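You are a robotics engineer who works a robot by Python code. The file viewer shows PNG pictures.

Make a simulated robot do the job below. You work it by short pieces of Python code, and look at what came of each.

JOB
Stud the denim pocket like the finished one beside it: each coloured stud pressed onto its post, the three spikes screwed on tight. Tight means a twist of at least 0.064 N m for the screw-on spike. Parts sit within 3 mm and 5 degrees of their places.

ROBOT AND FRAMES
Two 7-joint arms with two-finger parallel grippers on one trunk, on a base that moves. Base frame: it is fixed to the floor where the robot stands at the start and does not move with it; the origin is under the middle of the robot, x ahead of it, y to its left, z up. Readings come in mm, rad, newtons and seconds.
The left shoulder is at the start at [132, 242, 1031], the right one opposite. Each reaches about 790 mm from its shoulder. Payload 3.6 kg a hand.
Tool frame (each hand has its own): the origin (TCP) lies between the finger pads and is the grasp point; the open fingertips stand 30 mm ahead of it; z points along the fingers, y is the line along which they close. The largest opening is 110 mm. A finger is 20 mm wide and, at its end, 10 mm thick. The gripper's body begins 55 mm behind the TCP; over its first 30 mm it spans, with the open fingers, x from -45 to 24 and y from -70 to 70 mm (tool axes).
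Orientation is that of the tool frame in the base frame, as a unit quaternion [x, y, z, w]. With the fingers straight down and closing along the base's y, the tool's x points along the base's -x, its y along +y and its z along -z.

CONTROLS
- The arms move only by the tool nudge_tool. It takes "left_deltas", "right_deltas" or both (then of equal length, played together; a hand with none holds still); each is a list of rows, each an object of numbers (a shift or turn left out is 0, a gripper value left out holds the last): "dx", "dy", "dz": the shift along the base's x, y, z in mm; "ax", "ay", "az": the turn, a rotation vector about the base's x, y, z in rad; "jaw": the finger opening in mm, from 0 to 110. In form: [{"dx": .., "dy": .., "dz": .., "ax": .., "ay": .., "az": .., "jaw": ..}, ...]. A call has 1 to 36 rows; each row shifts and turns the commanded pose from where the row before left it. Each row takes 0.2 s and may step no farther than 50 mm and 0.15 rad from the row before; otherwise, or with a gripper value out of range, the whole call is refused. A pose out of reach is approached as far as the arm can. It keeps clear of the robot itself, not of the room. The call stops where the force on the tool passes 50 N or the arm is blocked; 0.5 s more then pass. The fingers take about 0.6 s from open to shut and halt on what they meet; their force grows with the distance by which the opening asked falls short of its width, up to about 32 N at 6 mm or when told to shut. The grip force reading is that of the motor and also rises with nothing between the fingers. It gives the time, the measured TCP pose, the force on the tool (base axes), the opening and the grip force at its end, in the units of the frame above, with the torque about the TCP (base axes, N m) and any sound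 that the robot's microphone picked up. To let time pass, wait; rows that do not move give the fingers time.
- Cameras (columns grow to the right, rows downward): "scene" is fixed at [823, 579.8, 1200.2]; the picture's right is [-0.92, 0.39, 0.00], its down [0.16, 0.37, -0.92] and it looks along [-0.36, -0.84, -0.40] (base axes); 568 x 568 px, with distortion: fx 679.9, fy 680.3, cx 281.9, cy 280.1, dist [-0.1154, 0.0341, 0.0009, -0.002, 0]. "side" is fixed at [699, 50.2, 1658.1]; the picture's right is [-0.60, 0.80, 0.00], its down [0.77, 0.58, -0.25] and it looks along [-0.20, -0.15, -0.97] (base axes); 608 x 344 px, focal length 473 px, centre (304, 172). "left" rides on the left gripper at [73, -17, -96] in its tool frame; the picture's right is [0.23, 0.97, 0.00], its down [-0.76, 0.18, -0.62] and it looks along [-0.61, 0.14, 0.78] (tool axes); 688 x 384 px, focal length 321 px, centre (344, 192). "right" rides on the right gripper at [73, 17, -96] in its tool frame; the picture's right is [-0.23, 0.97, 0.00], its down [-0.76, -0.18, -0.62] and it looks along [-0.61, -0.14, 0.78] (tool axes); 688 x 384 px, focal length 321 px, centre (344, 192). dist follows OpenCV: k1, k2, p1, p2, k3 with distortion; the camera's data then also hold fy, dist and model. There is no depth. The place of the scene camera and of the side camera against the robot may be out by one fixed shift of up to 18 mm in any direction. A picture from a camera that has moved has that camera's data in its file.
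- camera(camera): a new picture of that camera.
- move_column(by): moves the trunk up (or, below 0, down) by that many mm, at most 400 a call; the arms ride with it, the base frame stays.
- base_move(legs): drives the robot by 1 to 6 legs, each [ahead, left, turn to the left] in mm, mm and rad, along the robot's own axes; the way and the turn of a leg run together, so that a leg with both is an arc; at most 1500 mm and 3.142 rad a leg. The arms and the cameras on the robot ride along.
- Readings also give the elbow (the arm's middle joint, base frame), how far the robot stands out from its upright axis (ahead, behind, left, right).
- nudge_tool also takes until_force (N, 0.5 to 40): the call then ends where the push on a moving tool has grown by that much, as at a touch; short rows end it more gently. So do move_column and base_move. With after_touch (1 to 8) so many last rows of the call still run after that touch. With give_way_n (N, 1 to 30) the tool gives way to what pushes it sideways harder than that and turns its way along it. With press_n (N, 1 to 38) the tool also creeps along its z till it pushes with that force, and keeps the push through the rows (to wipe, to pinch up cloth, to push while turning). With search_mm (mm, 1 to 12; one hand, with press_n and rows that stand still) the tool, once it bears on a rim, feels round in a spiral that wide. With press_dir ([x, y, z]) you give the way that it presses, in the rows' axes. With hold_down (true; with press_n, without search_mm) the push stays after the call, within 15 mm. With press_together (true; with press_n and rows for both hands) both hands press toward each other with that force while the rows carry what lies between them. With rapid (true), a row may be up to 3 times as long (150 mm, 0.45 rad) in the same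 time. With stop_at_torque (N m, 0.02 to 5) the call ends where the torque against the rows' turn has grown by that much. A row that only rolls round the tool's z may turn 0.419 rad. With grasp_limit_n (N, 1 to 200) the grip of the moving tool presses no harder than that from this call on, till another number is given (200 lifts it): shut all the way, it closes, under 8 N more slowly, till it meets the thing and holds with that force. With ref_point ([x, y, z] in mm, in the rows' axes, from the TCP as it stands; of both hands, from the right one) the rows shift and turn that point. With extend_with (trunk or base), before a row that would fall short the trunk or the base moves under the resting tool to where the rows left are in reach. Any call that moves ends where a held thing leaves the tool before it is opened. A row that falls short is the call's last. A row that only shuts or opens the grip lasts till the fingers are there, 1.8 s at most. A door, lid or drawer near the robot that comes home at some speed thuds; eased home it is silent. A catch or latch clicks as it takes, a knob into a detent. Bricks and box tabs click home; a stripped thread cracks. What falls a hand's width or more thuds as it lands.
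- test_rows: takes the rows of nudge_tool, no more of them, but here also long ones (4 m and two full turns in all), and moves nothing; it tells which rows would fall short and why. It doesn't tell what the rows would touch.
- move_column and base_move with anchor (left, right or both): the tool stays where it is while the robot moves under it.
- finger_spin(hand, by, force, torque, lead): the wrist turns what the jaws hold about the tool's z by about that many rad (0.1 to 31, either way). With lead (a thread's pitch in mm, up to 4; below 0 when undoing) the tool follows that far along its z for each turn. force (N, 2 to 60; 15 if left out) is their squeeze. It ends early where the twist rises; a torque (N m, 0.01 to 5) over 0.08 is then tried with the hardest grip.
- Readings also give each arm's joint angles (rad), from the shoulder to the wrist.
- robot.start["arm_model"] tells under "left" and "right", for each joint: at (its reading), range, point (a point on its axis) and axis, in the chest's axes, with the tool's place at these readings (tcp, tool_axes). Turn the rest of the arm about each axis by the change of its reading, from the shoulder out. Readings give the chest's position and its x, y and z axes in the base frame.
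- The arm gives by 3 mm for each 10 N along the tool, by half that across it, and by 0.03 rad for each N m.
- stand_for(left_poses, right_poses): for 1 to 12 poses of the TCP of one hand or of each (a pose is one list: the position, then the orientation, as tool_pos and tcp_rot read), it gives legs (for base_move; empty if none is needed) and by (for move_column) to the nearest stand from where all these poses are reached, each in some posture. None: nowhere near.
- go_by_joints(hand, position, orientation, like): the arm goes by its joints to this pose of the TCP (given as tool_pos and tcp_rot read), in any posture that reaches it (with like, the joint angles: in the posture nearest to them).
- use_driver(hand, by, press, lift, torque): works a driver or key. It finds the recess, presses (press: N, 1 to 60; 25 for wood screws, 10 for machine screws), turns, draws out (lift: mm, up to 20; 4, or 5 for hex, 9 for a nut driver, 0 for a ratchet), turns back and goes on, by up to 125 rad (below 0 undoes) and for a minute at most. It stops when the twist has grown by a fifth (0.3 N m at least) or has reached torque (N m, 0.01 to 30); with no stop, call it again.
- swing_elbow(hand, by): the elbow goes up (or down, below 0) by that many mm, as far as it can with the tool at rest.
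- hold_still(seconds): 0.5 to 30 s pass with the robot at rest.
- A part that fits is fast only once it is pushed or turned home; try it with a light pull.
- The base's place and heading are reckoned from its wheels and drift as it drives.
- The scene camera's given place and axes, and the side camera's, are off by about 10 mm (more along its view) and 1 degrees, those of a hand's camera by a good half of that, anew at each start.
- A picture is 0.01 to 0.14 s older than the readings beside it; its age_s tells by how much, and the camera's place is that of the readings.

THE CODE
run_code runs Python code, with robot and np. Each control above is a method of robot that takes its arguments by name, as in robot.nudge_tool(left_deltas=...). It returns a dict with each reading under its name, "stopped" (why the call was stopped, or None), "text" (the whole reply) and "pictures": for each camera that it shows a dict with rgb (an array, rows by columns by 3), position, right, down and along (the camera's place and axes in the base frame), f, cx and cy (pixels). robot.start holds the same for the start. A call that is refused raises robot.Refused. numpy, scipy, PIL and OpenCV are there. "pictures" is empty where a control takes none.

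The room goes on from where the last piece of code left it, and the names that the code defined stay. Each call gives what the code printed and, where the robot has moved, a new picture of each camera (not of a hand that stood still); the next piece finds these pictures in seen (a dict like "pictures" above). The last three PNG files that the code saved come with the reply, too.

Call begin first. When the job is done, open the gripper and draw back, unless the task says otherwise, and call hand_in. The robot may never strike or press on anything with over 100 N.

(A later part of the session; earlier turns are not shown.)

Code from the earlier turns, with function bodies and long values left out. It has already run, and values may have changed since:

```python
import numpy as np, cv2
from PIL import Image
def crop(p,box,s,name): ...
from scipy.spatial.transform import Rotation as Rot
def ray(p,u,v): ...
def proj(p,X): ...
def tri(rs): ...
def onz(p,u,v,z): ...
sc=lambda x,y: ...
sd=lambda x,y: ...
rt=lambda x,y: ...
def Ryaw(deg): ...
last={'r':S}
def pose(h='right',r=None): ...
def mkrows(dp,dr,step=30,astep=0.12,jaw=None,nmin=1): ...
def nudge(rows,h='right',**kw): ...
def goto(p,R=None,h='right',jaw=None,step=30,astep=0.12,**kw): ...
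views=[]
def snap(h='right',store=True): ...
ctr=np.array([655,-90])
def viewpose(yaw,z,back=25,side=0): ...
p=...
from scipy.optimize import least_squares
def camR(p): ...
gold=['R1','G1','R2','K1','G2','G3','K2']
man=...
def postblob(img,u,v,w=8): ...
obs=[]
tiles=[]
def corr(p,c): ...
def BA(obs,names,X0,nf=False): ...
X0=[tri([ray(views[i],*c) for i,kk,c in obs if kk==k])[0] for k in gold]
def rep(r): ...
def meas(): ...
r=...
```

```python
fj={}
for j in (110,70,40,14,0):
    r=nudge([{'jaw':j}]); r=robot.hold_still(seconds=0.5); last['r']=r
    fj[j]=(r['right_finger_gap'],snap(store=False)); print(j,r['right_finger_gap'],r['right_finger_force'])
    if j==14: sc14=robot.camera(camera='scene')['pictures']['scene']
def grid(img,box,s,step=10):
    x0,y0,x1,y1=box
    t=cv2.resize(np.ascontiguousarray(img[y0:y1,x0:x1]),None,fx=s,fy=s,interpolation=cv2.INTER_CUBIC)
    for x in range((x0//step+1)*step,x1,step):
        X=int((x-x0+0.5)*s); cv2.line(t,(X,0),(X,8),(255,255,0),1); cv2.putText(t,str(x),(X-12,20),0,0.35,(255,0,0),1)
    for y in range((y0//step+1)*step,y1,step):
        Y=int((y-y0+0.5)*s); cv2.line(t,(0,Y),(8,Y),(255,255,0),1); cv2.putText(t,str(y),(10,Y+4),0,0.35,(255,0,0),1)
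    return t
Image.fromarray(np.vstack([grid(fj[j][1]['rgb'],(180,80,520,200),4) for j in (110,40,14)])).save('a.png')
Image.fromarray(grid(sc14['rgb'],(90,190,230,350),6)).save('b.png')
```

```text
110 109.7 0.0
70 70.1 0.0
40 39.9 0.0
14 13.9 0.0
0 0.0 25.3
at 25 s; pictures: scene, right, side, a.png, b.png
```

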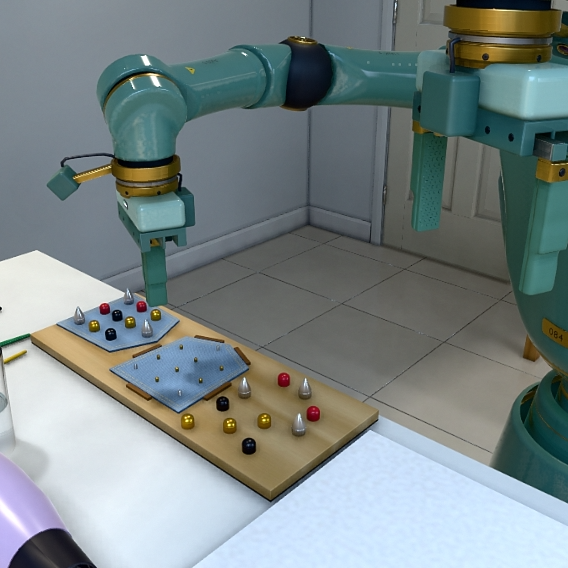

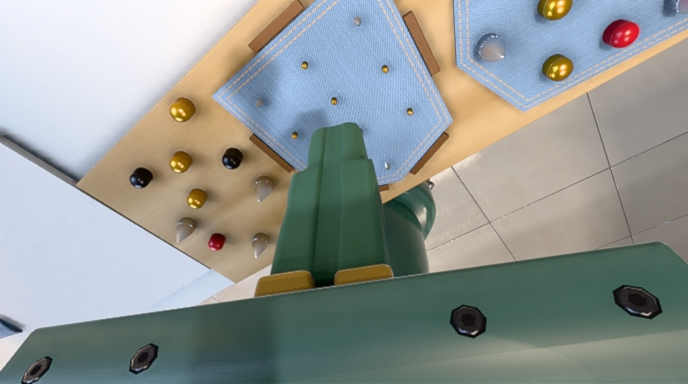

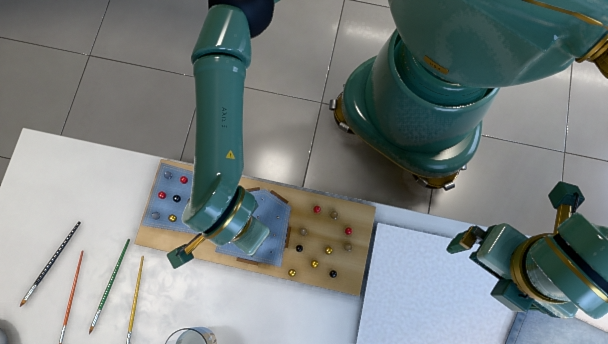

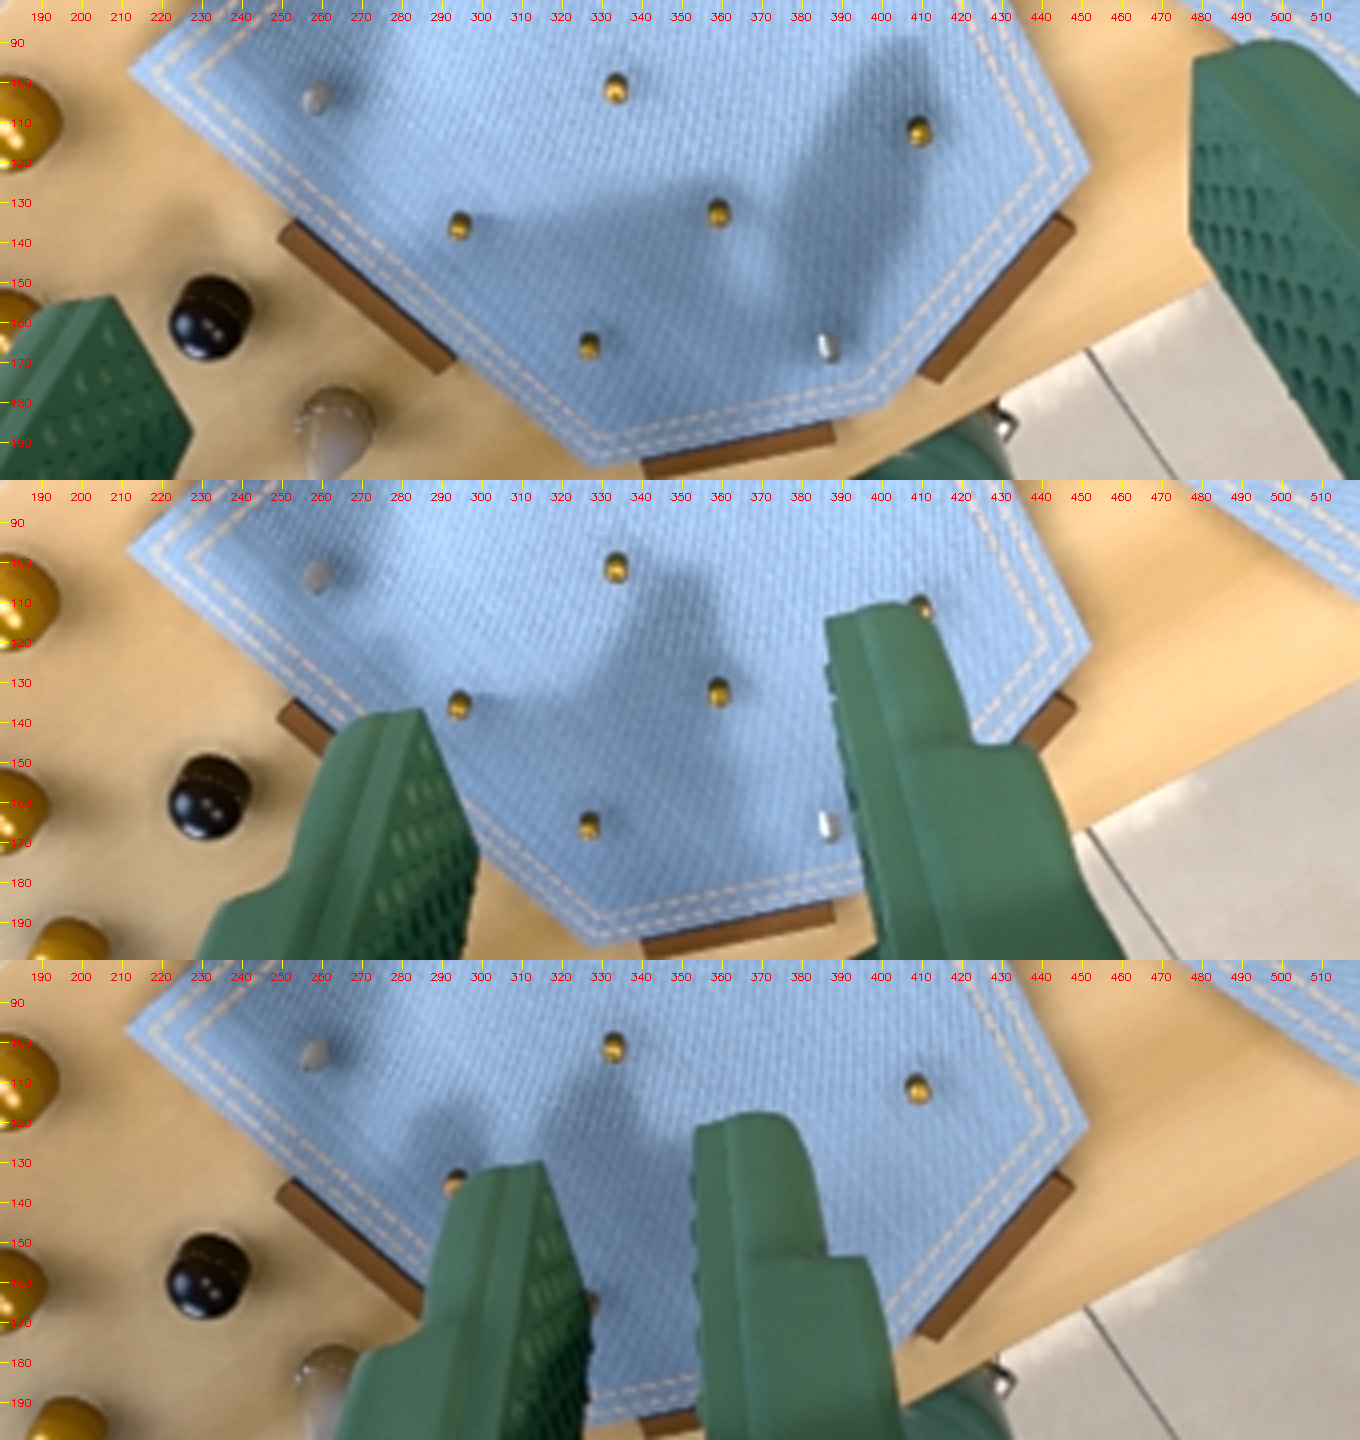

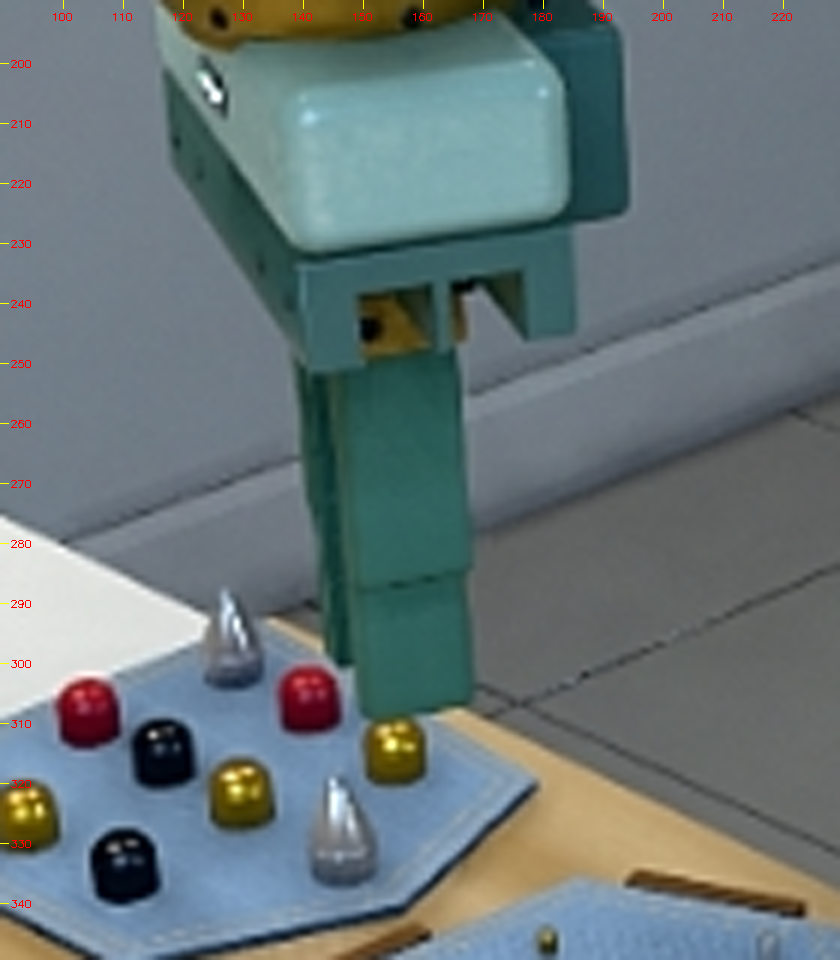

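```python
def snap(h='right',store=True,wait=0.5):
    r=robot.hold_still(seconds=wait); last['r']=r
    p=dict(robot.camera(camera=h)['pictures'][h]); p['tcp'],p['R']=pose(h); p['gap']=r[h+'_finger_gap']; p['cmd']=(cmd['p'].copy(),cmd['R'])
    if store: views.append(p)
    return p
# commanded pose tracking
pp,RR=pose(); cmd={'p':np.array([686.5,-91,874.8]),'R':RR}
def go(p,R=None,jaw=None,step=30,astep=0.12,**kw):
    R=R if R is not None else cmd['R']
    p=np.array(p,float)
    r=nudge(mkrows(p-cmd['p'],(R*cmd['R'].inv()).as_rotvec(),step,astep,jaw),'right',**kw)
    cmd['p']=p;cmd['R']=R
    return r
nudge([{'jaw':3}])
def vp(c,yaw,z,back=25,side=0,tilt=(0,0)):
    R=Ryaw(yaw)*Rot.from_euler('xy',tilt,degrees=True); t=np.array([c[0],c[1],z])+Ryaw(yaw).apply([back,side,0]); return t,R
plan=[((655,-85),-156,862,0,0,(0,0)),((615,25),-156,862,0,0,(0,0)),((615,25),-110,865,0,0,(0,0)),((635,-30),-66,868,0,0,(0,0)),((615,25),-20,865,0,0,(0,0)),
((635,-30),-20,880,0,0,(0,-15)),((645,-60),-90,880,0,0,(15,0)),((645,-60),-130,875,0,0,(-15,0)),((635,-30),-156,875,10,0,(0,15)),((635,-30),-156,900,0,0,(0,0))]
for a in plan:
    t,R=vp(*a); go(t,R); p=snap()
    print(t,p['tcp']-t,(p['R']*R.inv()).as_rotvec()*1000,last['r']['right_joint angles'],last['r']['chest position'])
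V=views[6:]
Image.fromarray(np.vstack([np.hstack([v['rgb'] for v in V[i:i+2]]) for i in (0,2,4)])).save('a.png')
Image.fromarray(np.vstack([np.hstack([v['rgb'] for v in V[i:i+2]]) for i in (6,8)])).save('b.png')
```

```text
[655. -85. 862.] [ 0.6  1.  -0.1] [ 0.42 -1.96 -3.68] [1.997, 0.22, -1.696, 1.075, -2.019, 1.852, -0.155] [114.7, -0.5, 1035.5]
[615.  25. 862.] [ 0.9  0.9 -0.6] [ 0.42 -1.96 -3.68] [1.99, -0.019, -1.672, 1.019, -2.023, 1.859, 0.026] [114.7, -0.5, 1035.5]
[615.  25. 865.] [ 0.7  0.  -1.1] [ 7.7   2.95 -0.77] [2.028, -0.017, -1.735, 1.023, -1.927, 1.808, -0.764] [114.7, -0.5, 1035.5]
[635. -30. 868.] [-0.3  0.3 -0.1] [ 4.36  6.71 -8.55] [2.07, 0.103, -1.806, 1.068, -1.85, 1.773, -1.602] [114.7, -0.5, 1035.5]
[615.  25. 865.] [-0.2  0.3  1.2] [-0.93  6.26 -4.91] [2.084, -0.038, -1.838, 1.014, -1.794, 1.747, -2.323] [114.7, -0.5, 1035.5]
[635. -30. 880.] [0. 1. 0.] [-1.49  5.54 -1.88] [2.155, 0.129, -1.868, 1.3, -1.998, 1.649, -2.136] [114.8, -0.5, 1035.3]
[645. -60. 880.] [-0.2  0.6 -1. ] [ 3.65  3.58 -4.76] [2.049, -0.044, -1.916, 0.59, -1.78, 2.145, -1.709] [114.8, -0.5, 1035.3]
[645. -60. 875.] [ 0.5  0.6 -0.7] [ 5.05  0.23 -1.72] [2.105, 0.162, -1.815, 1.257, -2.122, 1.796, -0.351] [114.4, -0.1, 1035.0]
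[644.14 -25.93 875.  ] [-1.14 -0.87 -0.4 ] [ 5.51 -5.51 -3.93] [1.972, 0.251, -1.595, 1.358, -2.161, 1.644, 0.211] [114.5, -0.1, 1035.0]
[635. -30. 900.] [-1.4 -2.  -1.9] [ 2.08 -9.78  0.23] [2.072, 0.119, -1.679, 1.08, -1.997, 1.915, -0.082] [114.5, -0.1, 1035.0]
at 47 s; pictures: scene, right, side, a.png, b.png
```

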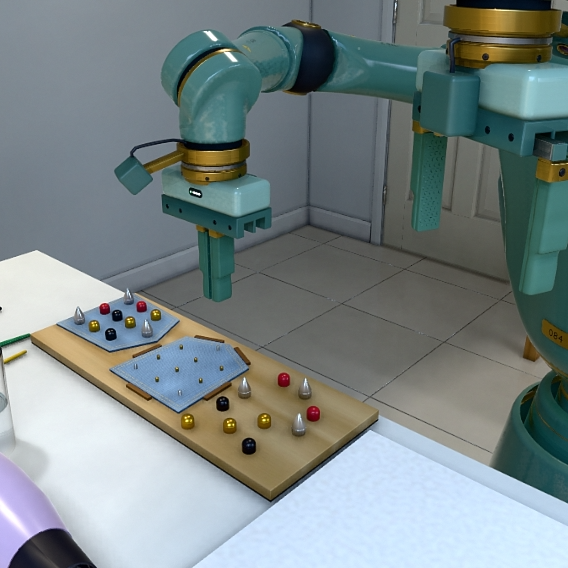

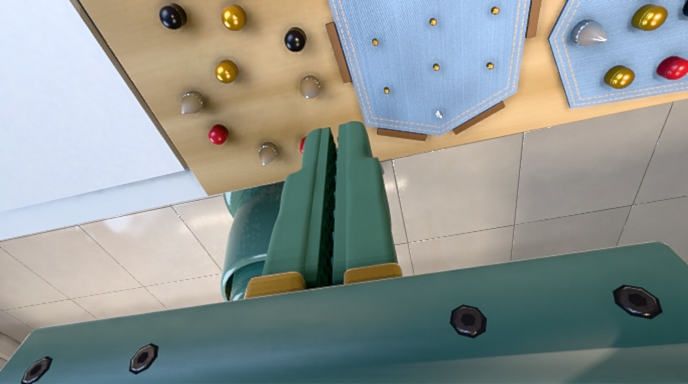

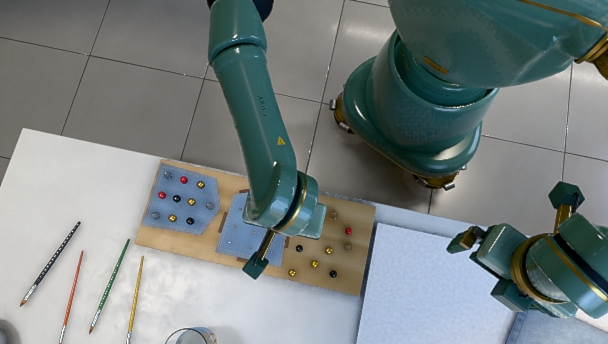

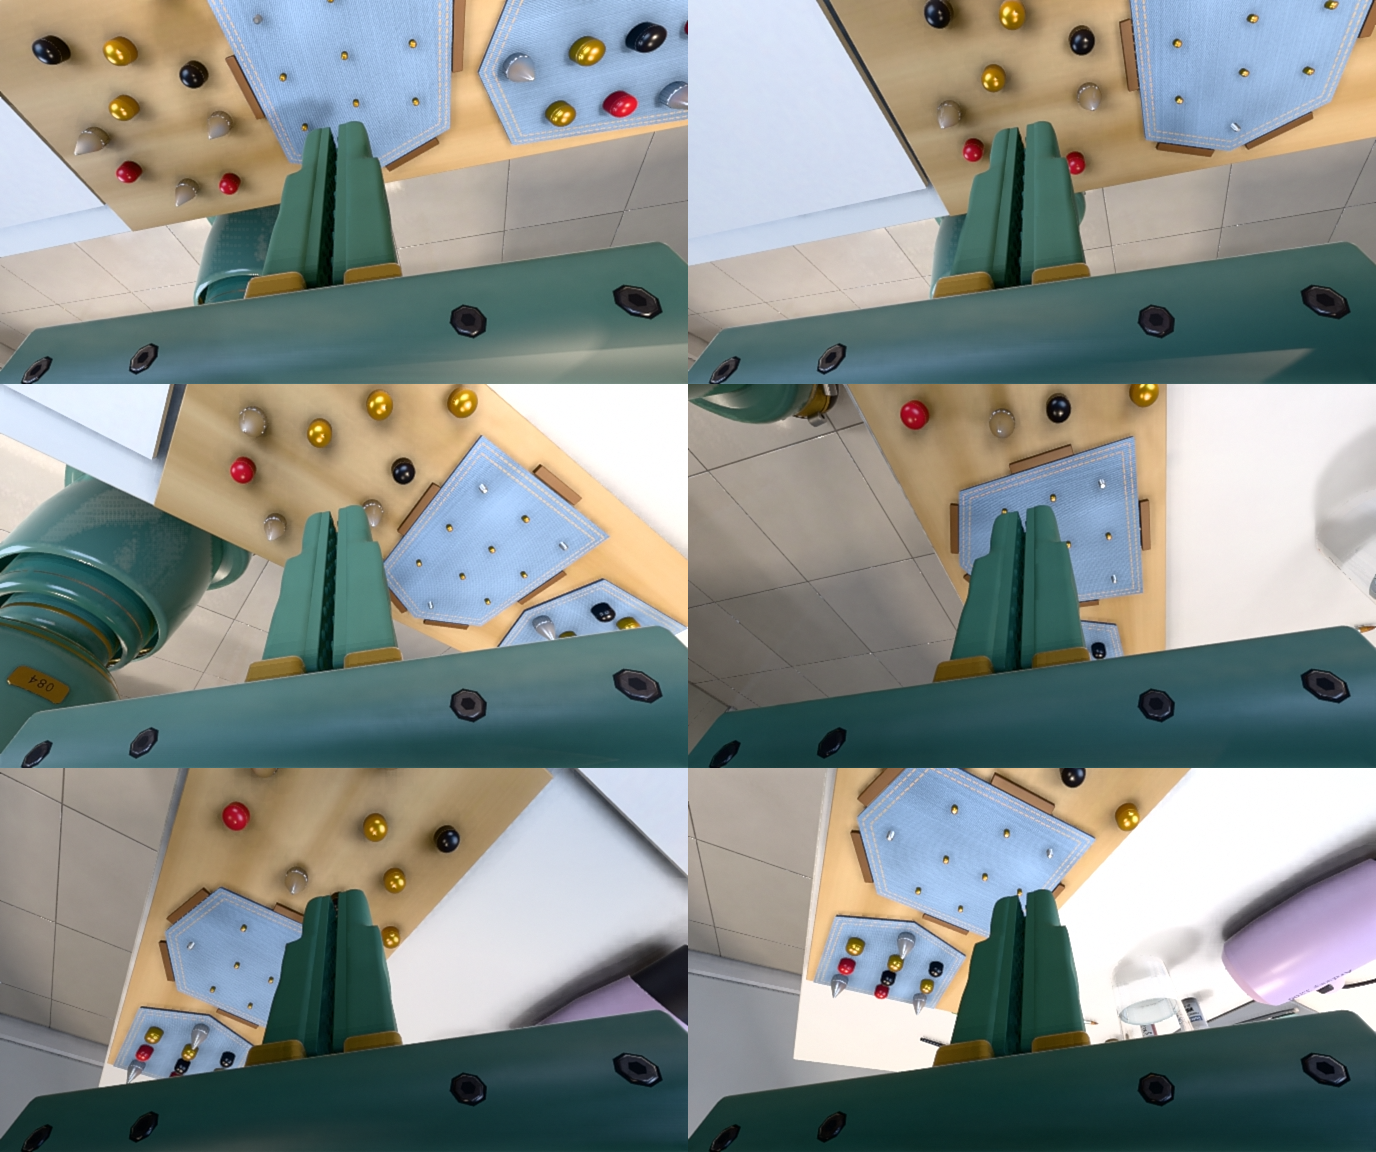

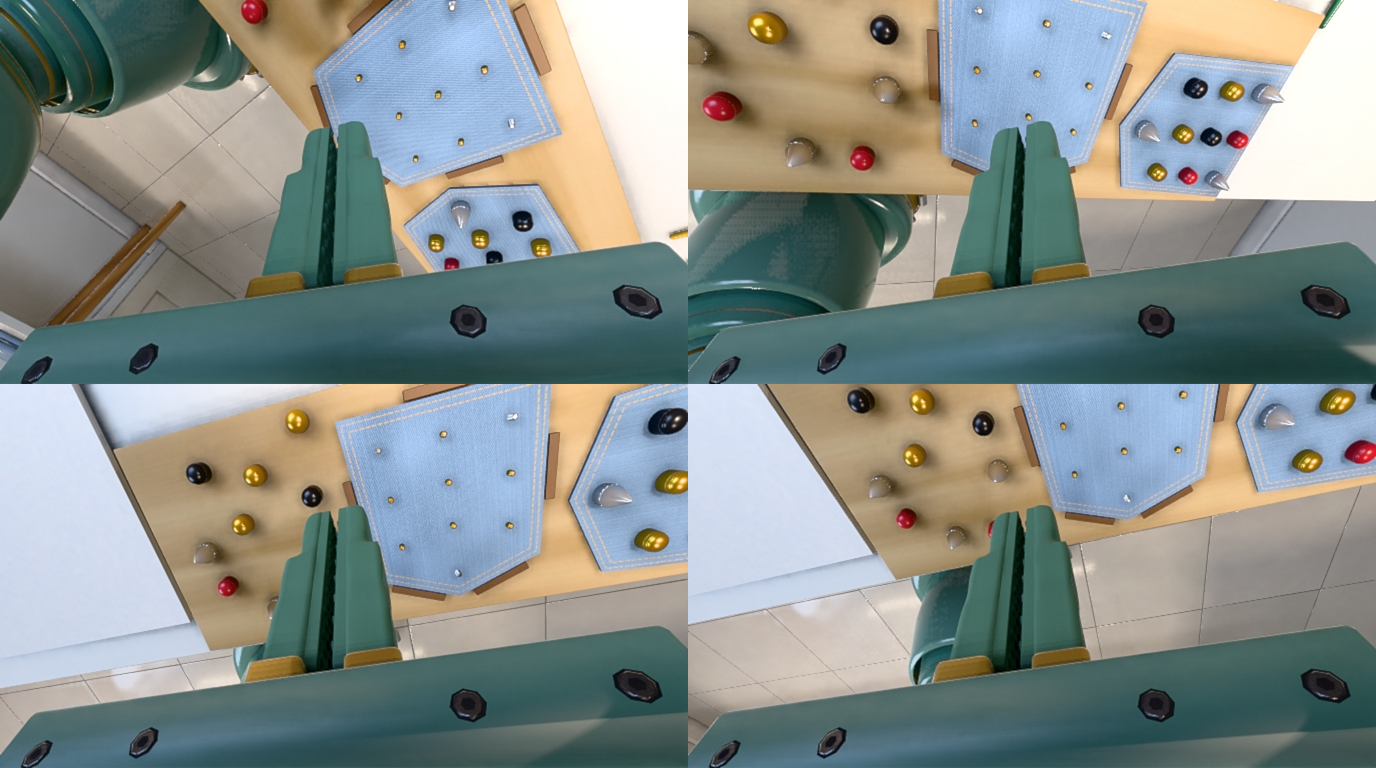

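```python
V=views[6:]
tn=np.mean([v['R'].inv().apply(v['position']-v['tcp']) for v in V],0)
Rn=Rot.concatenate([v['R'].inv()*Rot.from_matrix(camR(v)) for v in V]).mean()
print(tn,np.std([v['R'].inv().apply(v['position']-v['tcp']) for v in V],0),Rn.as_matrix().T*100)
def toolpose(p):
    Rt=Rot.from_matrix(camR(p))*Rn.inv()
    return p['position']-Rt.apply(tn),Rt
F=321.1
def pj(T,M,X,f=None):
    # T=(p,R) tool pose, M=(t,R) mount ; X world Nx3
    Xt=T[1].inv().apply(np.atleast_2d(X)-T[0]); return pjt(M,Xt,f)
def pjt(M,Xt,f=None):
    c=M[1].inv().apply(np.atleast_2d(Xt)-M[0]); f=f or F
    return np.c_[343.5+f*c[:,0]/c[:,2],191.5+f*c[:,1]/c[:,2]]
fing=[((10,-54.85,30),(207.75,153.25)),((-10,-54.85,30),(227.75,187.5)),((10,54.85,30),(478,94)),((-10,54.85,30),(477,139.5)),
((10,-19.95,30),(284.5,136.5)),((-10,-19.95,30),(299.25,172)),((10,19.95,30),(385.5,114.5)),((10,-6.95,30),(315,129.75)),((10,6.95,30),(353,121.5))]
FX=np.array([a for a,b in fing],float);FU=np.array([b for a,b in fing],float)
def mk(x): return (tn+x[:3],Rn*Rot.from_rotvec(x[3:6]))
s=least_squares(lambda x:np.r_[(pjt(mk(x),FX)-FU).ravel(),x[:3]/6*.4,x[3:]/.012*.4],np.zeros(6),x_scale='jac')
print('fingers only',s.x[:3],np.degrees(s.x[3:]),s.fun)
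c,X,rs,sd_=BA(obs,gold,X0,False)
obs2=list(obs)
def greenish(img,u,v,w=9):
    u0,v0=int(round(u)),int(round(v)); a=img[max(v0-w,0):v0+w+1,max(u0-w,0):u0+w+1].astype(float)
    return ((a[...,1]>a[...,2]+3)&(a[...,1]>a[...,0]+15)).sum()>2
for i in range(6,len(views)):
    cv_=corr(views[i],c)
    for k in gold:
        uv=proj(cv_,X[k])
        if not(9<uv[0]<678 and 9<uv[1]<240) or greenish(views[i]['rgb'],*uv): continue
        b=postblob(views[i]['rgb'],*uv)
        if b is None or not np.all(np.isfinite(b)): continue
        b2=postblob(views[i]['rgb'],*b,w=7)
        if b2 is None: continue
        obs2.append((i,k,b2))
    print(i,[(k,np.round(b-proj(cv_,X[k]),1).tolist()) for j,k,b in obs2 if j==i])
```

```text
[ 72.52  17.6  -95.14] [0.99 0.58 0.82] [[-22.71  97.39  -0.  ]
 [-76.17 -17.76 -62.31]
 [-60.69 -14.15  78.21]]
fingers only [-1.85  0.09 13.2 ] [-2.54  0.12  0.35] [-1.5  -0.72  0.57  0.51  0.51  0.18 -0.4   0.26  0.96 -0.94  1.91  1.85
 -1.37 -0.09  1.6  -0.87 -2.04  0.02 -0.12  0.01  0.88 -1.48  0.07  0.2 ]
6 [('R1', [-1.6, -1.8]), ('G1', [-1.1, -1.6]), ('K1', [-1.7, -1.6]), ('G2', [-1.3, -1.6]), ('G3', [-1.3, -1.6])]
7 [('R1', [1.5, -10.2]), ('G1', [1.8, -7.2]), ('K1', [-1.2, -9.2]), ('G2', [-0.6, -7.0]), ('G3', [-3.3, -7.9]), ('K2', [-2.5, -5.6])]
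8 [('R1', [4.8, -3.5]), ('G1', [4.2, -2.7]), ('R2', [4.7, -5.4]), ('K1', [4.0, -4.4]), ('G2', [3.5, -3.6]), ('G3', [3.1, -5.0]), ('K2', [2.4, -4.0])]
9 [('R2', [3.1, -1.6])]
10 [('R1', [6.7, -0.8]), ('G1', [7.8, -0.5]), ('K1', [6.8, -0.2]), ('G2', [7.7, -0.0]), ('K2', [7.9, 0.8])]
11 [('R1', [1.1, -3.6]), ('G1', [1.3, -3.6]), ('K1', [0.9, -3.9]), ('G2', [1.0, -3.9]), ('G3', [0.8, -4.5]), ('K2', [0.8, -4.6])]
12 [('R1', [8.7, -2.6]), ('G1', [7.9, -2.6]), ('R2', [10.0, -4.1]), ('K1', [8.6, -3.3]), ('G2', [7.8, -3.0]), ('G3', [8.4, -4.2]), ('K2', [7.3, -3.8])]
13 [('R1', [-8.4, 3.0]), ('G1', [-7.4, 2.7]), ('R2', [-10.3, 3.5]), ('K1', [-9.1, 3.0]), ('G3', [-9.4, 2.9]), ('K2', [-8.5, 2.3])]
14 [('R1', [1.0, 4.2]), ('G1', [1.1, 4.3]), ('R2', [0.0, 4.2]), ('K1', [0.1, 4.1]), ('G2', [0.2, 3.9]), ('G3', [-0.1, 3.5]), ('K2', [-0.3, 3.5])]
15 [('R1', [-1.1, -3.6]), ('G1', [-0.6, -2.6]), ('K1', [-2.2, -3.1]), ('G2', [-1.8, -2.4]), ('G3', [-2.9, -2.7]), ('K2', [-2.4, -1.9])]
at 47 s; pictures: none, as the robot has not moved
```

```python
tn=np.array([73.,17,-96])
def fullBA(obs,names,X0,usef=False,fingers=False,sp=0.7,sr=0.002,su=0.2):
    vi=sorted(set(o[0] for o in obs)); T0={i:toolpose(views[i]) for i in vi}
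    by={i:([names.index(k) for j,k,u in obs if j==i],np.array([u for j,k,u in obs if j==i])) for i in vi}
    n=len(names)
    def un(x):
        M=mk(x[:6]); f=F*(1+x[6]); X=x[7:7+3*n].reshape(-1,3); D=x[7+3*n:].reshape(-1,6)
        T={i:(T0[i][0]+D[a,:3],Rot.from_rotvec(D[a,3:])*T0[i][1]) for a,i in enumerate(vi)}
        return M,f,X,D,T
    def res(x):
        M,f,X,D,T=un(x)
        r=[((pj(T[i],M,X[by[i][0]],f)-by[i][1])/su).ravel() for i in vi]
        r+=[(D[:,:3]/sp).ravel(),(D[:,3:]/sr).ravel(),x[:3]/8,x[3:6]/.015,[x[6]/(0.03 if usef else 1e-5)]]
        if fingers: r.append(((pjt(M,FX,f)-FU)/0.7).ravel())
        return np.concatenate(r)
    x0=np.r_[np.zeros(7),np.array(X0).ravel(),np.zeros(6*len(vi))]
    s=least_squares(res,x0,x_scale='jac',loss='soft_l1',f_scale=2.5)
    M,f,X,D,T=un(s.x); sd=np.sqrt(np.diag(np.linalg.inv(s.jac.T@s.jac)))
    no=2*len(obs)
    print('mount',s.x[:3],np.degrees(s.x[3:6]),'f',f,'sd',sd[:3],np.degrees(sd[3:6]),sd[6]*F,'rms px',s.fun[:no].std()*su,'cost',s.cost)
    print('D rms',D[:,:3].std(0),D[:,3:].std(0)*1000, 'mount t',M[0])
    return M,f,dict(zip(names,X)),T,D
# re-detect using per-view offset
for it in range(2):
    M,f,X,T,D=fullBA(obs2,gold,[X[k] for k in gold])
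    new=[]
    for i,k,b in obs2:
        uv=pj(T[i],M,X[k])[0]; b=postblob(views[i]['rgb'],*uv,w=7)
        if b is not None and not greenish(views[i]['rgb'],*uv): new.append((i,k,b))
    obs2=new
print(X); print(np.c_[D[:,:3],D[:,3:]*1000])
print(pjt(M,FX)-FU)
M2,f2,X2,T2,D2=fullBA(obs2,gold,[X[k] for k in gold],usef=True); print(X2['K1']);print(pjt(M2,FX,f2)-FU)
```

```text
mount [-6.02  0.66  8.83] [-0.17 -0.32  0.  ] f 321.1000029725844 sd [0.57 0.51 1.55] [0.11 0.16 0.19] 0.003210988822680988 rms px 0.05680527834963579 cost 19.904438892723075
D rms [0.41 0.57 0.4 ] [0.43 0.41 0.32] mount t [ 66.98  17.66 -87.17]
mount [-6.03  0.8   8.92] [-0.18 -0.35 -0.01] f 321.1000011415712 sd [0.59 0.51 1.55] [0.11 0.16 0.19] 0.0032109897154848203 rms px 0.054275158849742135 cost 18.839636552713635
D rms [0.41 0.57 0.4 ] [0.45 0.37 0.29] mount t [ 66.97  17.8  -87.08]
{'R1': array([ 684.79, -118.72,  759.42]), 'G1': array([ 653.14, -131.03,  759.39]), 'R2': array([698.02, -70.96, 759.57]), 'K1': array([671.72, -83.02, 759.56]), 'G2': array([645.46, -95.05, 759.5 ]), 'G3': array([653.22, -49.85, 759.56]), 'K2': array([623.27, -65.75, 759.56])}
[[ 0.4   0.04 -0.15 -0.17 -0.25  0.58]
 [ 0.03  1.   -0.42  1.07  0.15  0.22]
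 [ 0.14  0.45  0.29  0.91 -0.18 -0.37]
 [-0.04 -0.85 -0.97 -0.08  0.15  0.34]
 [ 0.23  1.1   0.57  0.19  0.   -0.41]
 [ 0.91 -1.11 -0.1  -0.51 -0.79  0.13]
 [-0.79  0.16  0.42  0.14  0.73  0.12]
 [-0.07  0.38 -0.37 -0.04 -0.03 -0.18]
 [-0.12  0.27 -0.08 -0.06 -0.2  -0.07]
 [-0.27 -0.42  0.13 -0.41  0.17 -0.3 ]
 [ 0.27 -0.26  0.35 -0.47 -0.22 -0.12]
 [-0.6  -0.42  0.43 -0.57  0.1  -0.25]
 [-0.34  0.08 -0.04 -0.18  0.7   0.1 ]
 [ 0.53  0.01  0.44 -0.1  -0.48  0.4 ]
 [-0.07 -0.17 -0.29  0.32 -0.02 -0.33]
 [-0.17 -0.21 -0.28 -0.03  0.21  0.12]]
[[ 1.92 -1.9 ]
 [ 2.8  -0.09]
 [-1.9   0.19]
 [-1.89  0.4 ]
 [ 2.8  -1.8 ]
 [ 3.11  1.45]
 [-1.63 -0.52]
 [ 2.8  -1.6 ]
 [-1.58 -0.56]]
mount [-5.96  0.81  8.85] [-0.18 -0.35 -0.01] f 321.27470731523084 sd [0.75 0.52 1.63] [0.11 0.16 0.19] 1.2563383414878952 rms px 0.05423736347068823 cost 18.831729899139425
D rms [0.41 0.57 0.4 ] [0.45 0.37 0.29] mount t [ 67.04  17.81 -87.15]
[671.72 -83.02 759.55]
[[ 1.94 -1.87]
 [ 2.8  -0.07]
 [-1.94  0.24]
 [-1.91  0.42]
 [ 2.81 -1.77]
 [ 3.11  1.48]
 [-1.64 -0.48]
 [ 2.8  -1.56]
 [-1.58 -0.53]]
at 47 s; pictures: none, as the robot has not moved
```

```python
def fullBA2(obs,names,X0,sp=0.55,sr=0.0008,su=0.1):
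    vi=sorted(set(o[0] for o in obs)); T0={i:toolpose(views[i]) for i in vi}
    by={i:([names.index(k) for j,k,u in obs if j==i],np.array([u for j,k,u in obs if j==i])) for i in vi}
    n=len(names)
    def un(x):
        M=mk(x[:6]); X=x[8:8+3*n].reshape(-1,3); D=x[8+3*n:].reshape(-1,6)
        T={i:(T0[i][0]+D[a,:3],Rot.from_rotvec(D[a,3:])*T0[i][1]) for a,i in enumerate(vi)}
        return M,X,D,T
    def res(x):
        M,X,D,T=un(x)
        r=[((pj(T[i],M,X[by[i][0]])-by[i][1])/su).ravel() for i in vi]
        r+=[(D[:,:3]/sp).ravel(),(D[:,3:]/sr).ravel(),x[:3]/8,x[3:6]/.015]
        G=FX.copy();G[:,0]+=np.sign(G[:,0])*x[6];G[:,1]+=np.sign(G[:,1])*x[7]
        r.append(((pjt(M,G)-FU)/0.6).ravel())
        return np.concatenate(r)
    x0=np.r_[np.zeros(8),np.array(X0).ravel(),np.zeros(6*len(vi))]
    s=least_squares(res,x0,x_scale='jac',loss='soft_l1',f_scale=2.5)
    M,X,D,T=un(s.x); sd=np.sqrt(np.diag(np.linalg.inv(s.jac.T@s.jac)))
    print('mount',s.x[:3],np.degrees(s.x[3:6]),s.x[6:8],'sd',sd[:3],np.degrees(sd[3:6]),'cost',s.cost,M[0]); print(s.fun[-18:]*.6)
    return M,dict(zip(names,X)),T,D
M,X,T,D=fullBA2(obs2,gold,[X[k] for k in gold]); print(X)
def rayT(T,u,v):
    d=np.array([(u-343.5)/F,(v-191.5)/F,1]); d=(T[1]*M[1]).apply(d/np.linalg.norm(d))
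    return T[0]+T[1].apply(M[0]),d
def onzT(T,u,v,z):
    o,d=rayT(T,u,v);return o+d*(z-o[2])/d[2]
Image.fromarray(grid(views[6]['rgb'],(20,20,260,220),6)).save('a.png')
Image.fromarray(grid(views[13]['rgb'],(0,0,240,190),6)).save('b.png')
Image.fromarray(grid(views[13]['rgb'],(390,20,620,200),6)).save('c.png')
```

```text
mount [-6.18  1.19  9.06] [-0.16 -0.42  0.07] [-0.41  0.92] sd [0.26 0.21 0.38] [0.06 0.08 0.09] cost 51.37685510433193 [ 66.82  18.19 -86.94]
[-0.25 -0.31  0.04 -0.06  0.03  0.54  0.01 -0.95  0.3  -0.24  0.3   1.36
  0.18 -0.02  0.18 -0.05  0.21 -0.01]
{'R1': array([ 684.78, -118.86,  759.21]), 'G1': array([ 653.11, -131.1 ,  759.19]), 'R2': array([698.1 , -71.12, 759.36]), 'K1': array([671.78, -83.13, 759.37]), 'G2': array([645.5 , -95.1 , 759.31]), 'G3': array([653.35, -49.91, 759.39]), 'K2': array([623.37, -65.76, 759.38])}
at 47 s; pictures: a.png, b.png, c.png
```

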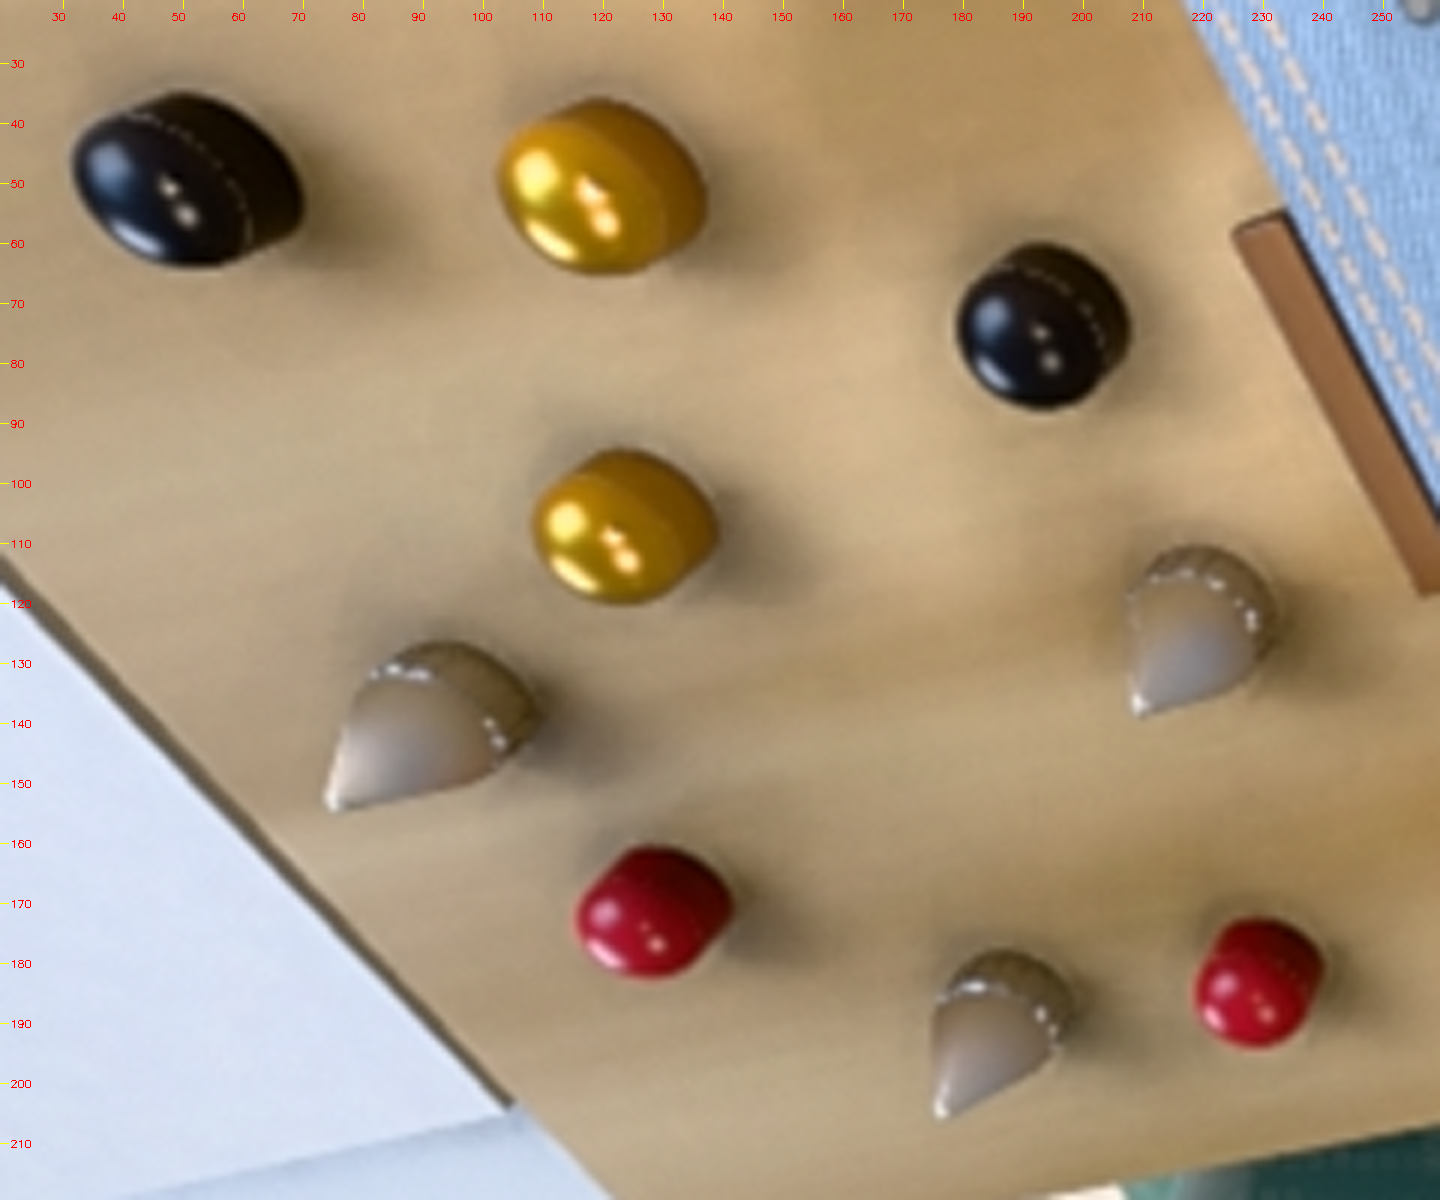

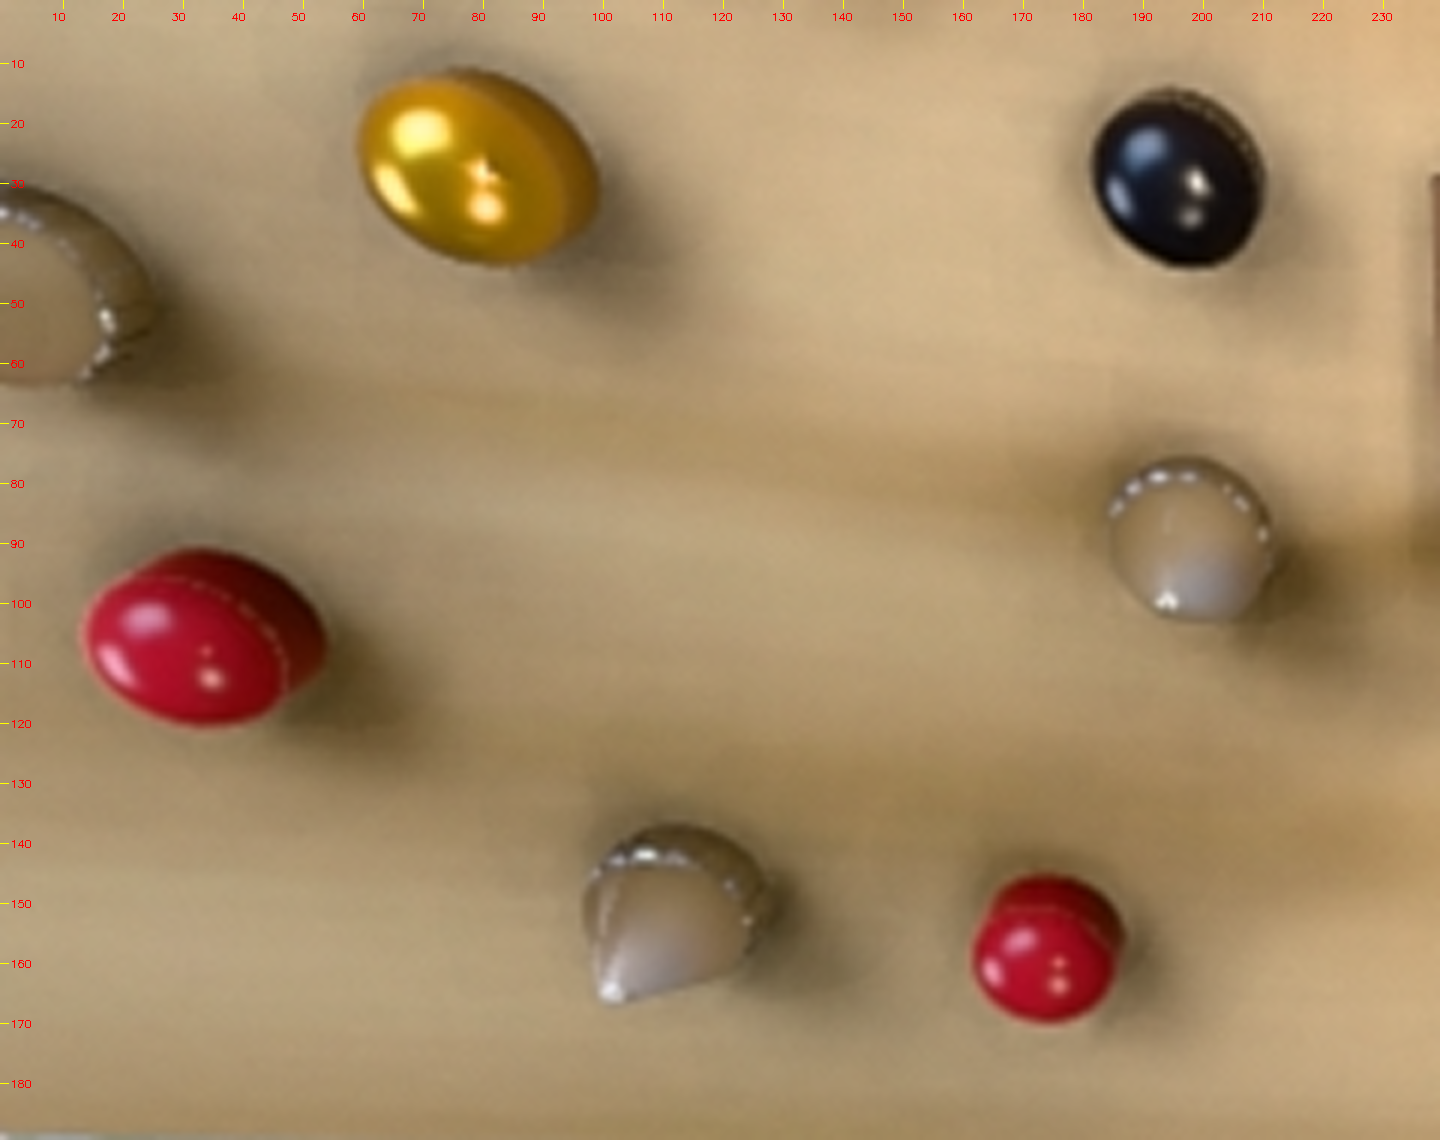

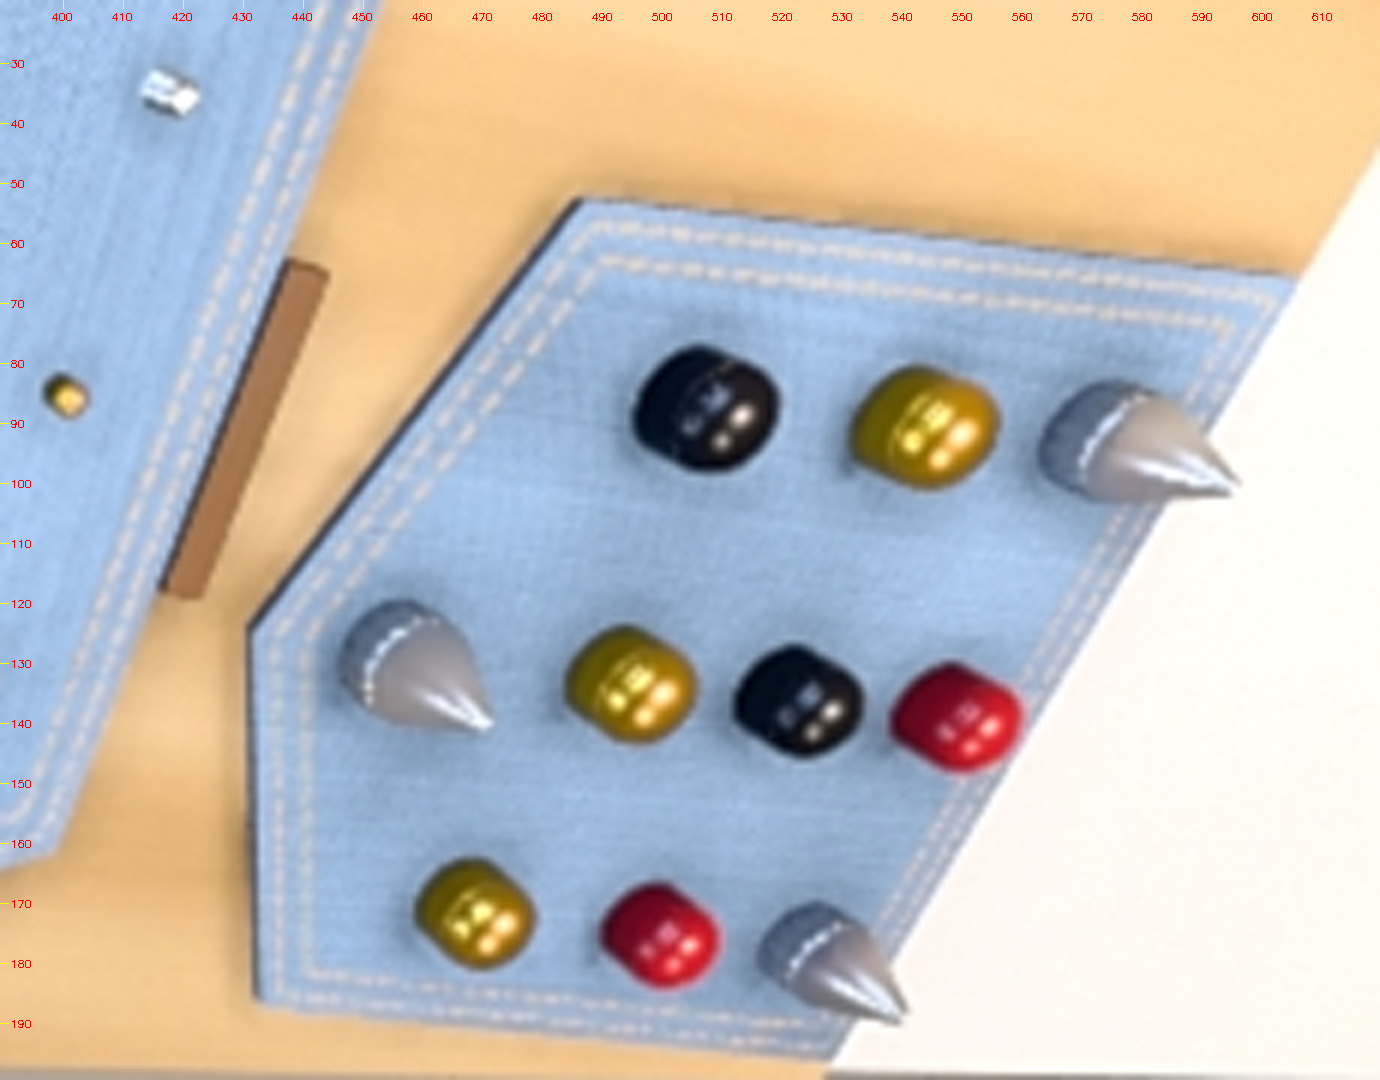

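```python
from scipy.spatial import ConvexHull
from scipy.ndimage import map_coordinates, gaussian_filter
ang=np.linspace(0,2*np.pi,48,endpoint=False)
def solid(prof):
    return np.concatenate([np.c_[r*np.cos(ang),r*np.sin(ang),np.full(48,z)] for r,z in prof])
def studprof(r,hc,hd): return [(r,0)]+[(max(r*np.cos(a),1e-3),hc+hd*np.sin(a)) for a in np.linspace(0,np.pi/2,9)]
def spikeprof(r,hc,h,rt=0.6): return [(r,0),(r,hc),(rt,h)]
def hullpts(uv):
    h=ConvexHull(uv); return uv[h.vertices],h.equations
def samples(uv,ds=1.5):
    v,_=hullpts(uv); v=np.vstack([v,v[:1]]); L=np.r_[0,np.cumsum(np.linalg.norm(np.diff(v,axis=0),axis=1))]
    n=max(12,int(L[-1]/ds)); s=np.linspace(0,L[-1],n,endpoint=False)
    P=np.c_[np.interp(s,L,v[:,0]),np.interp(s,L,v[:,1])]
    t=np.roll(P,-1,0)-np.roll(P,1,0); N=np.c_[t[:,1],-t[:,0]]; N/=np.linalg.norm(N,axis=1)[:,None]
    if ((P-P.mean(0))*N).sum()<0: N=-N
    return P,N
def isgreen(c): return (c[...,1]>c[...,0]+12)&(c[...,1]>c[...,2]-6)
def edges(img,uv,w=2.5,thr=6,skipgreen=True):
    P,N=samples(uv); s=np.arange(-w-1,w+1.01,0.25)
    Q=P[:,None]+s[None,:,None]*N[:,None]
    I=np.stack([map_coordinates(img[...,c].astype(float),[Q[...,1],Q[...,0]],order=1,mode='nearest') for c in range(3)],-1)
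    G=np.linalg.norm(I[:,4:]-I[:,:-4],axis=2); ss=s[2:-2]
    out=[]
    for a in range(len(P)):
        if not(3<P[a,0]<684 and 3<P[a,1]<380): continue
        if skipgreen and isgreen(I[a]).any(): continue
        g=G[a]*np.exp(-0.5*(ss/(w*1.3))**2); j=g.argmax()
        if j<2 or j>len(ss)-3 or G[a,j]<thr: continue
        lo,hi=max(j-3,0),min(j+4,len(ss)); ww=np.clip(G[a,lo:hi]-0.6*G[a,j],0,None)
        out.append(P[a]+N[a]*(ww@ss[lo:hi])/ww.sum())
    return np.array(out).reshape(-1,2),len(P)
def sdist(uv,E):
    _,eq=hullpts(uv); return (E@eq[:,:2].T+eq[:,2]).max(1)
init={'k2':(51,49),'g2':(120,50),'k1':(193,74),'g1':(124,107),'s3':(93,139),'s2':(220,123),'r2':(128,171),'r1':(229,183),'s1':(186,190)}
L={k:onzT(T[6],*uv,762)[:2] for k,uv in init.items()}
L['g3']=onzT(T[14],297,37,762)[:2]
print(L)
def fitgroup(names,shape,sh0,z0,L,vis,iters=3,ws=(4,2.5,1.5)):
    x=np.r_[sh0,z0,np.concatenate([L[k] for k in names])]; ns=len(sh0)
    for it in range(iters):
        so=solid(shape(*x[:ns])); data=[]
        for a,k in enumerate(names):
            for i in vis:
                uv=pj(T[i],M,so+np.r_[x[ns+1+2*a:ns+3+2*a],x[ns]])
                if uv[:,0].min()<4 or uv[:,0].max()>683 or uv[:,1].min()<4 or uv[:,1].max()>250: continue
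                E,n=edges(views[i]['rgb'],uv,ws[it])
                if len(E)>0.6*n: data.append((a,i,E))
        def res(x):
            so=solid(shape(*x[:ns]))
            return np.concatenate([sdist(pj(T[i],M,so+np.r_[x[ns+1+2*a:ns+3+2*a],x[ns]]),E) for a,i,E in data])
        s=least_squares(res,x,loss='soft_l1',f_scale=0.3,diff_step=1e-5,max_nfev=15); x=s.x
    print('shape',x[:ns],'z',x[ns],'mad',np.median(np.abs(s.fun)),[(names[a],i) for a,i,E in data])
    return x[:ns],x[ns],{k:x[ns+1+2*a:ns+3+2*a] for a,k in enumerate(names)}
import time;t0=time.time()
shS,zB,L1=fitgroup(['k1','k2','r1','r2','g1','g2','g3'],studprof,[7,8,6],755,L,range(16)); print(L1,time.time()-t0)
```

```text
{'k2': array([646.56,  75.91]), 'g2': array([652.93,  38.63]), 'k1': array([646.71,   0.47]), 'g1': array([618.15,  44.42]), 's3': array([590.76,  69.91]), 's2': array([617.94, -13.09]), 'r2': array([567.83,  53.13]), 'r1': array([570.15, -16.88]), 's1': array([557.61,  14.73]), 'g3': array([688.26,  17.09])}
shape [6.69 7.38 5.39] z 753.3673232371233 mad 0.19035736013464089 [('k1', 0), ('k1', 1), ('k1', 4), ('k1', 5), ('k1', 6), ('k1', 7), ('k1', 8), ('k1', 9), ('k1', 13), ('k1', 14), ('k1', 15), ('k2', 1), ('k2', 5), ('k2', 6), ('k2', 10), ('k2', 14), ('r1', 3), ('r1', 5), ('r1', 6), ('r1', 7), ('r1', 9), ('r1', 10), ('r1', 13), ('r2', 4), ('r2', 5), ('r2', 6), ('r2', 7), ('r2', 8), ('r2', 13), ('r2', 14), ('r2', 15), ('g1', 4), ('g1', 6), ('g1', 7), ('g1', 10), ('g1', 13), ('g1', 14), ('g1', 15), ('g2', 0), ('g2', 1), ('g2', 5), ('g2', 6), ('g2', 8), ('g2', 10), ('g2', 14), ('g2', 15), ('g3', 5), ('g3', 10), ('g3', 11), ('g3', 14)]
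{'k1': array([644.94,   1.89]), 'k2': array([644.38,  79.18]), 'r1': array([566.41, -15.73]), 'r2': array([563.99,  55.63]), 'g1': array([616.13,  46.11]), 'g2': array([650.75,  40.83]), 'g3': array([688.22,  17.64])} 13.469497680664062
at 47 s; pictures: none, as the robot has not moved
```

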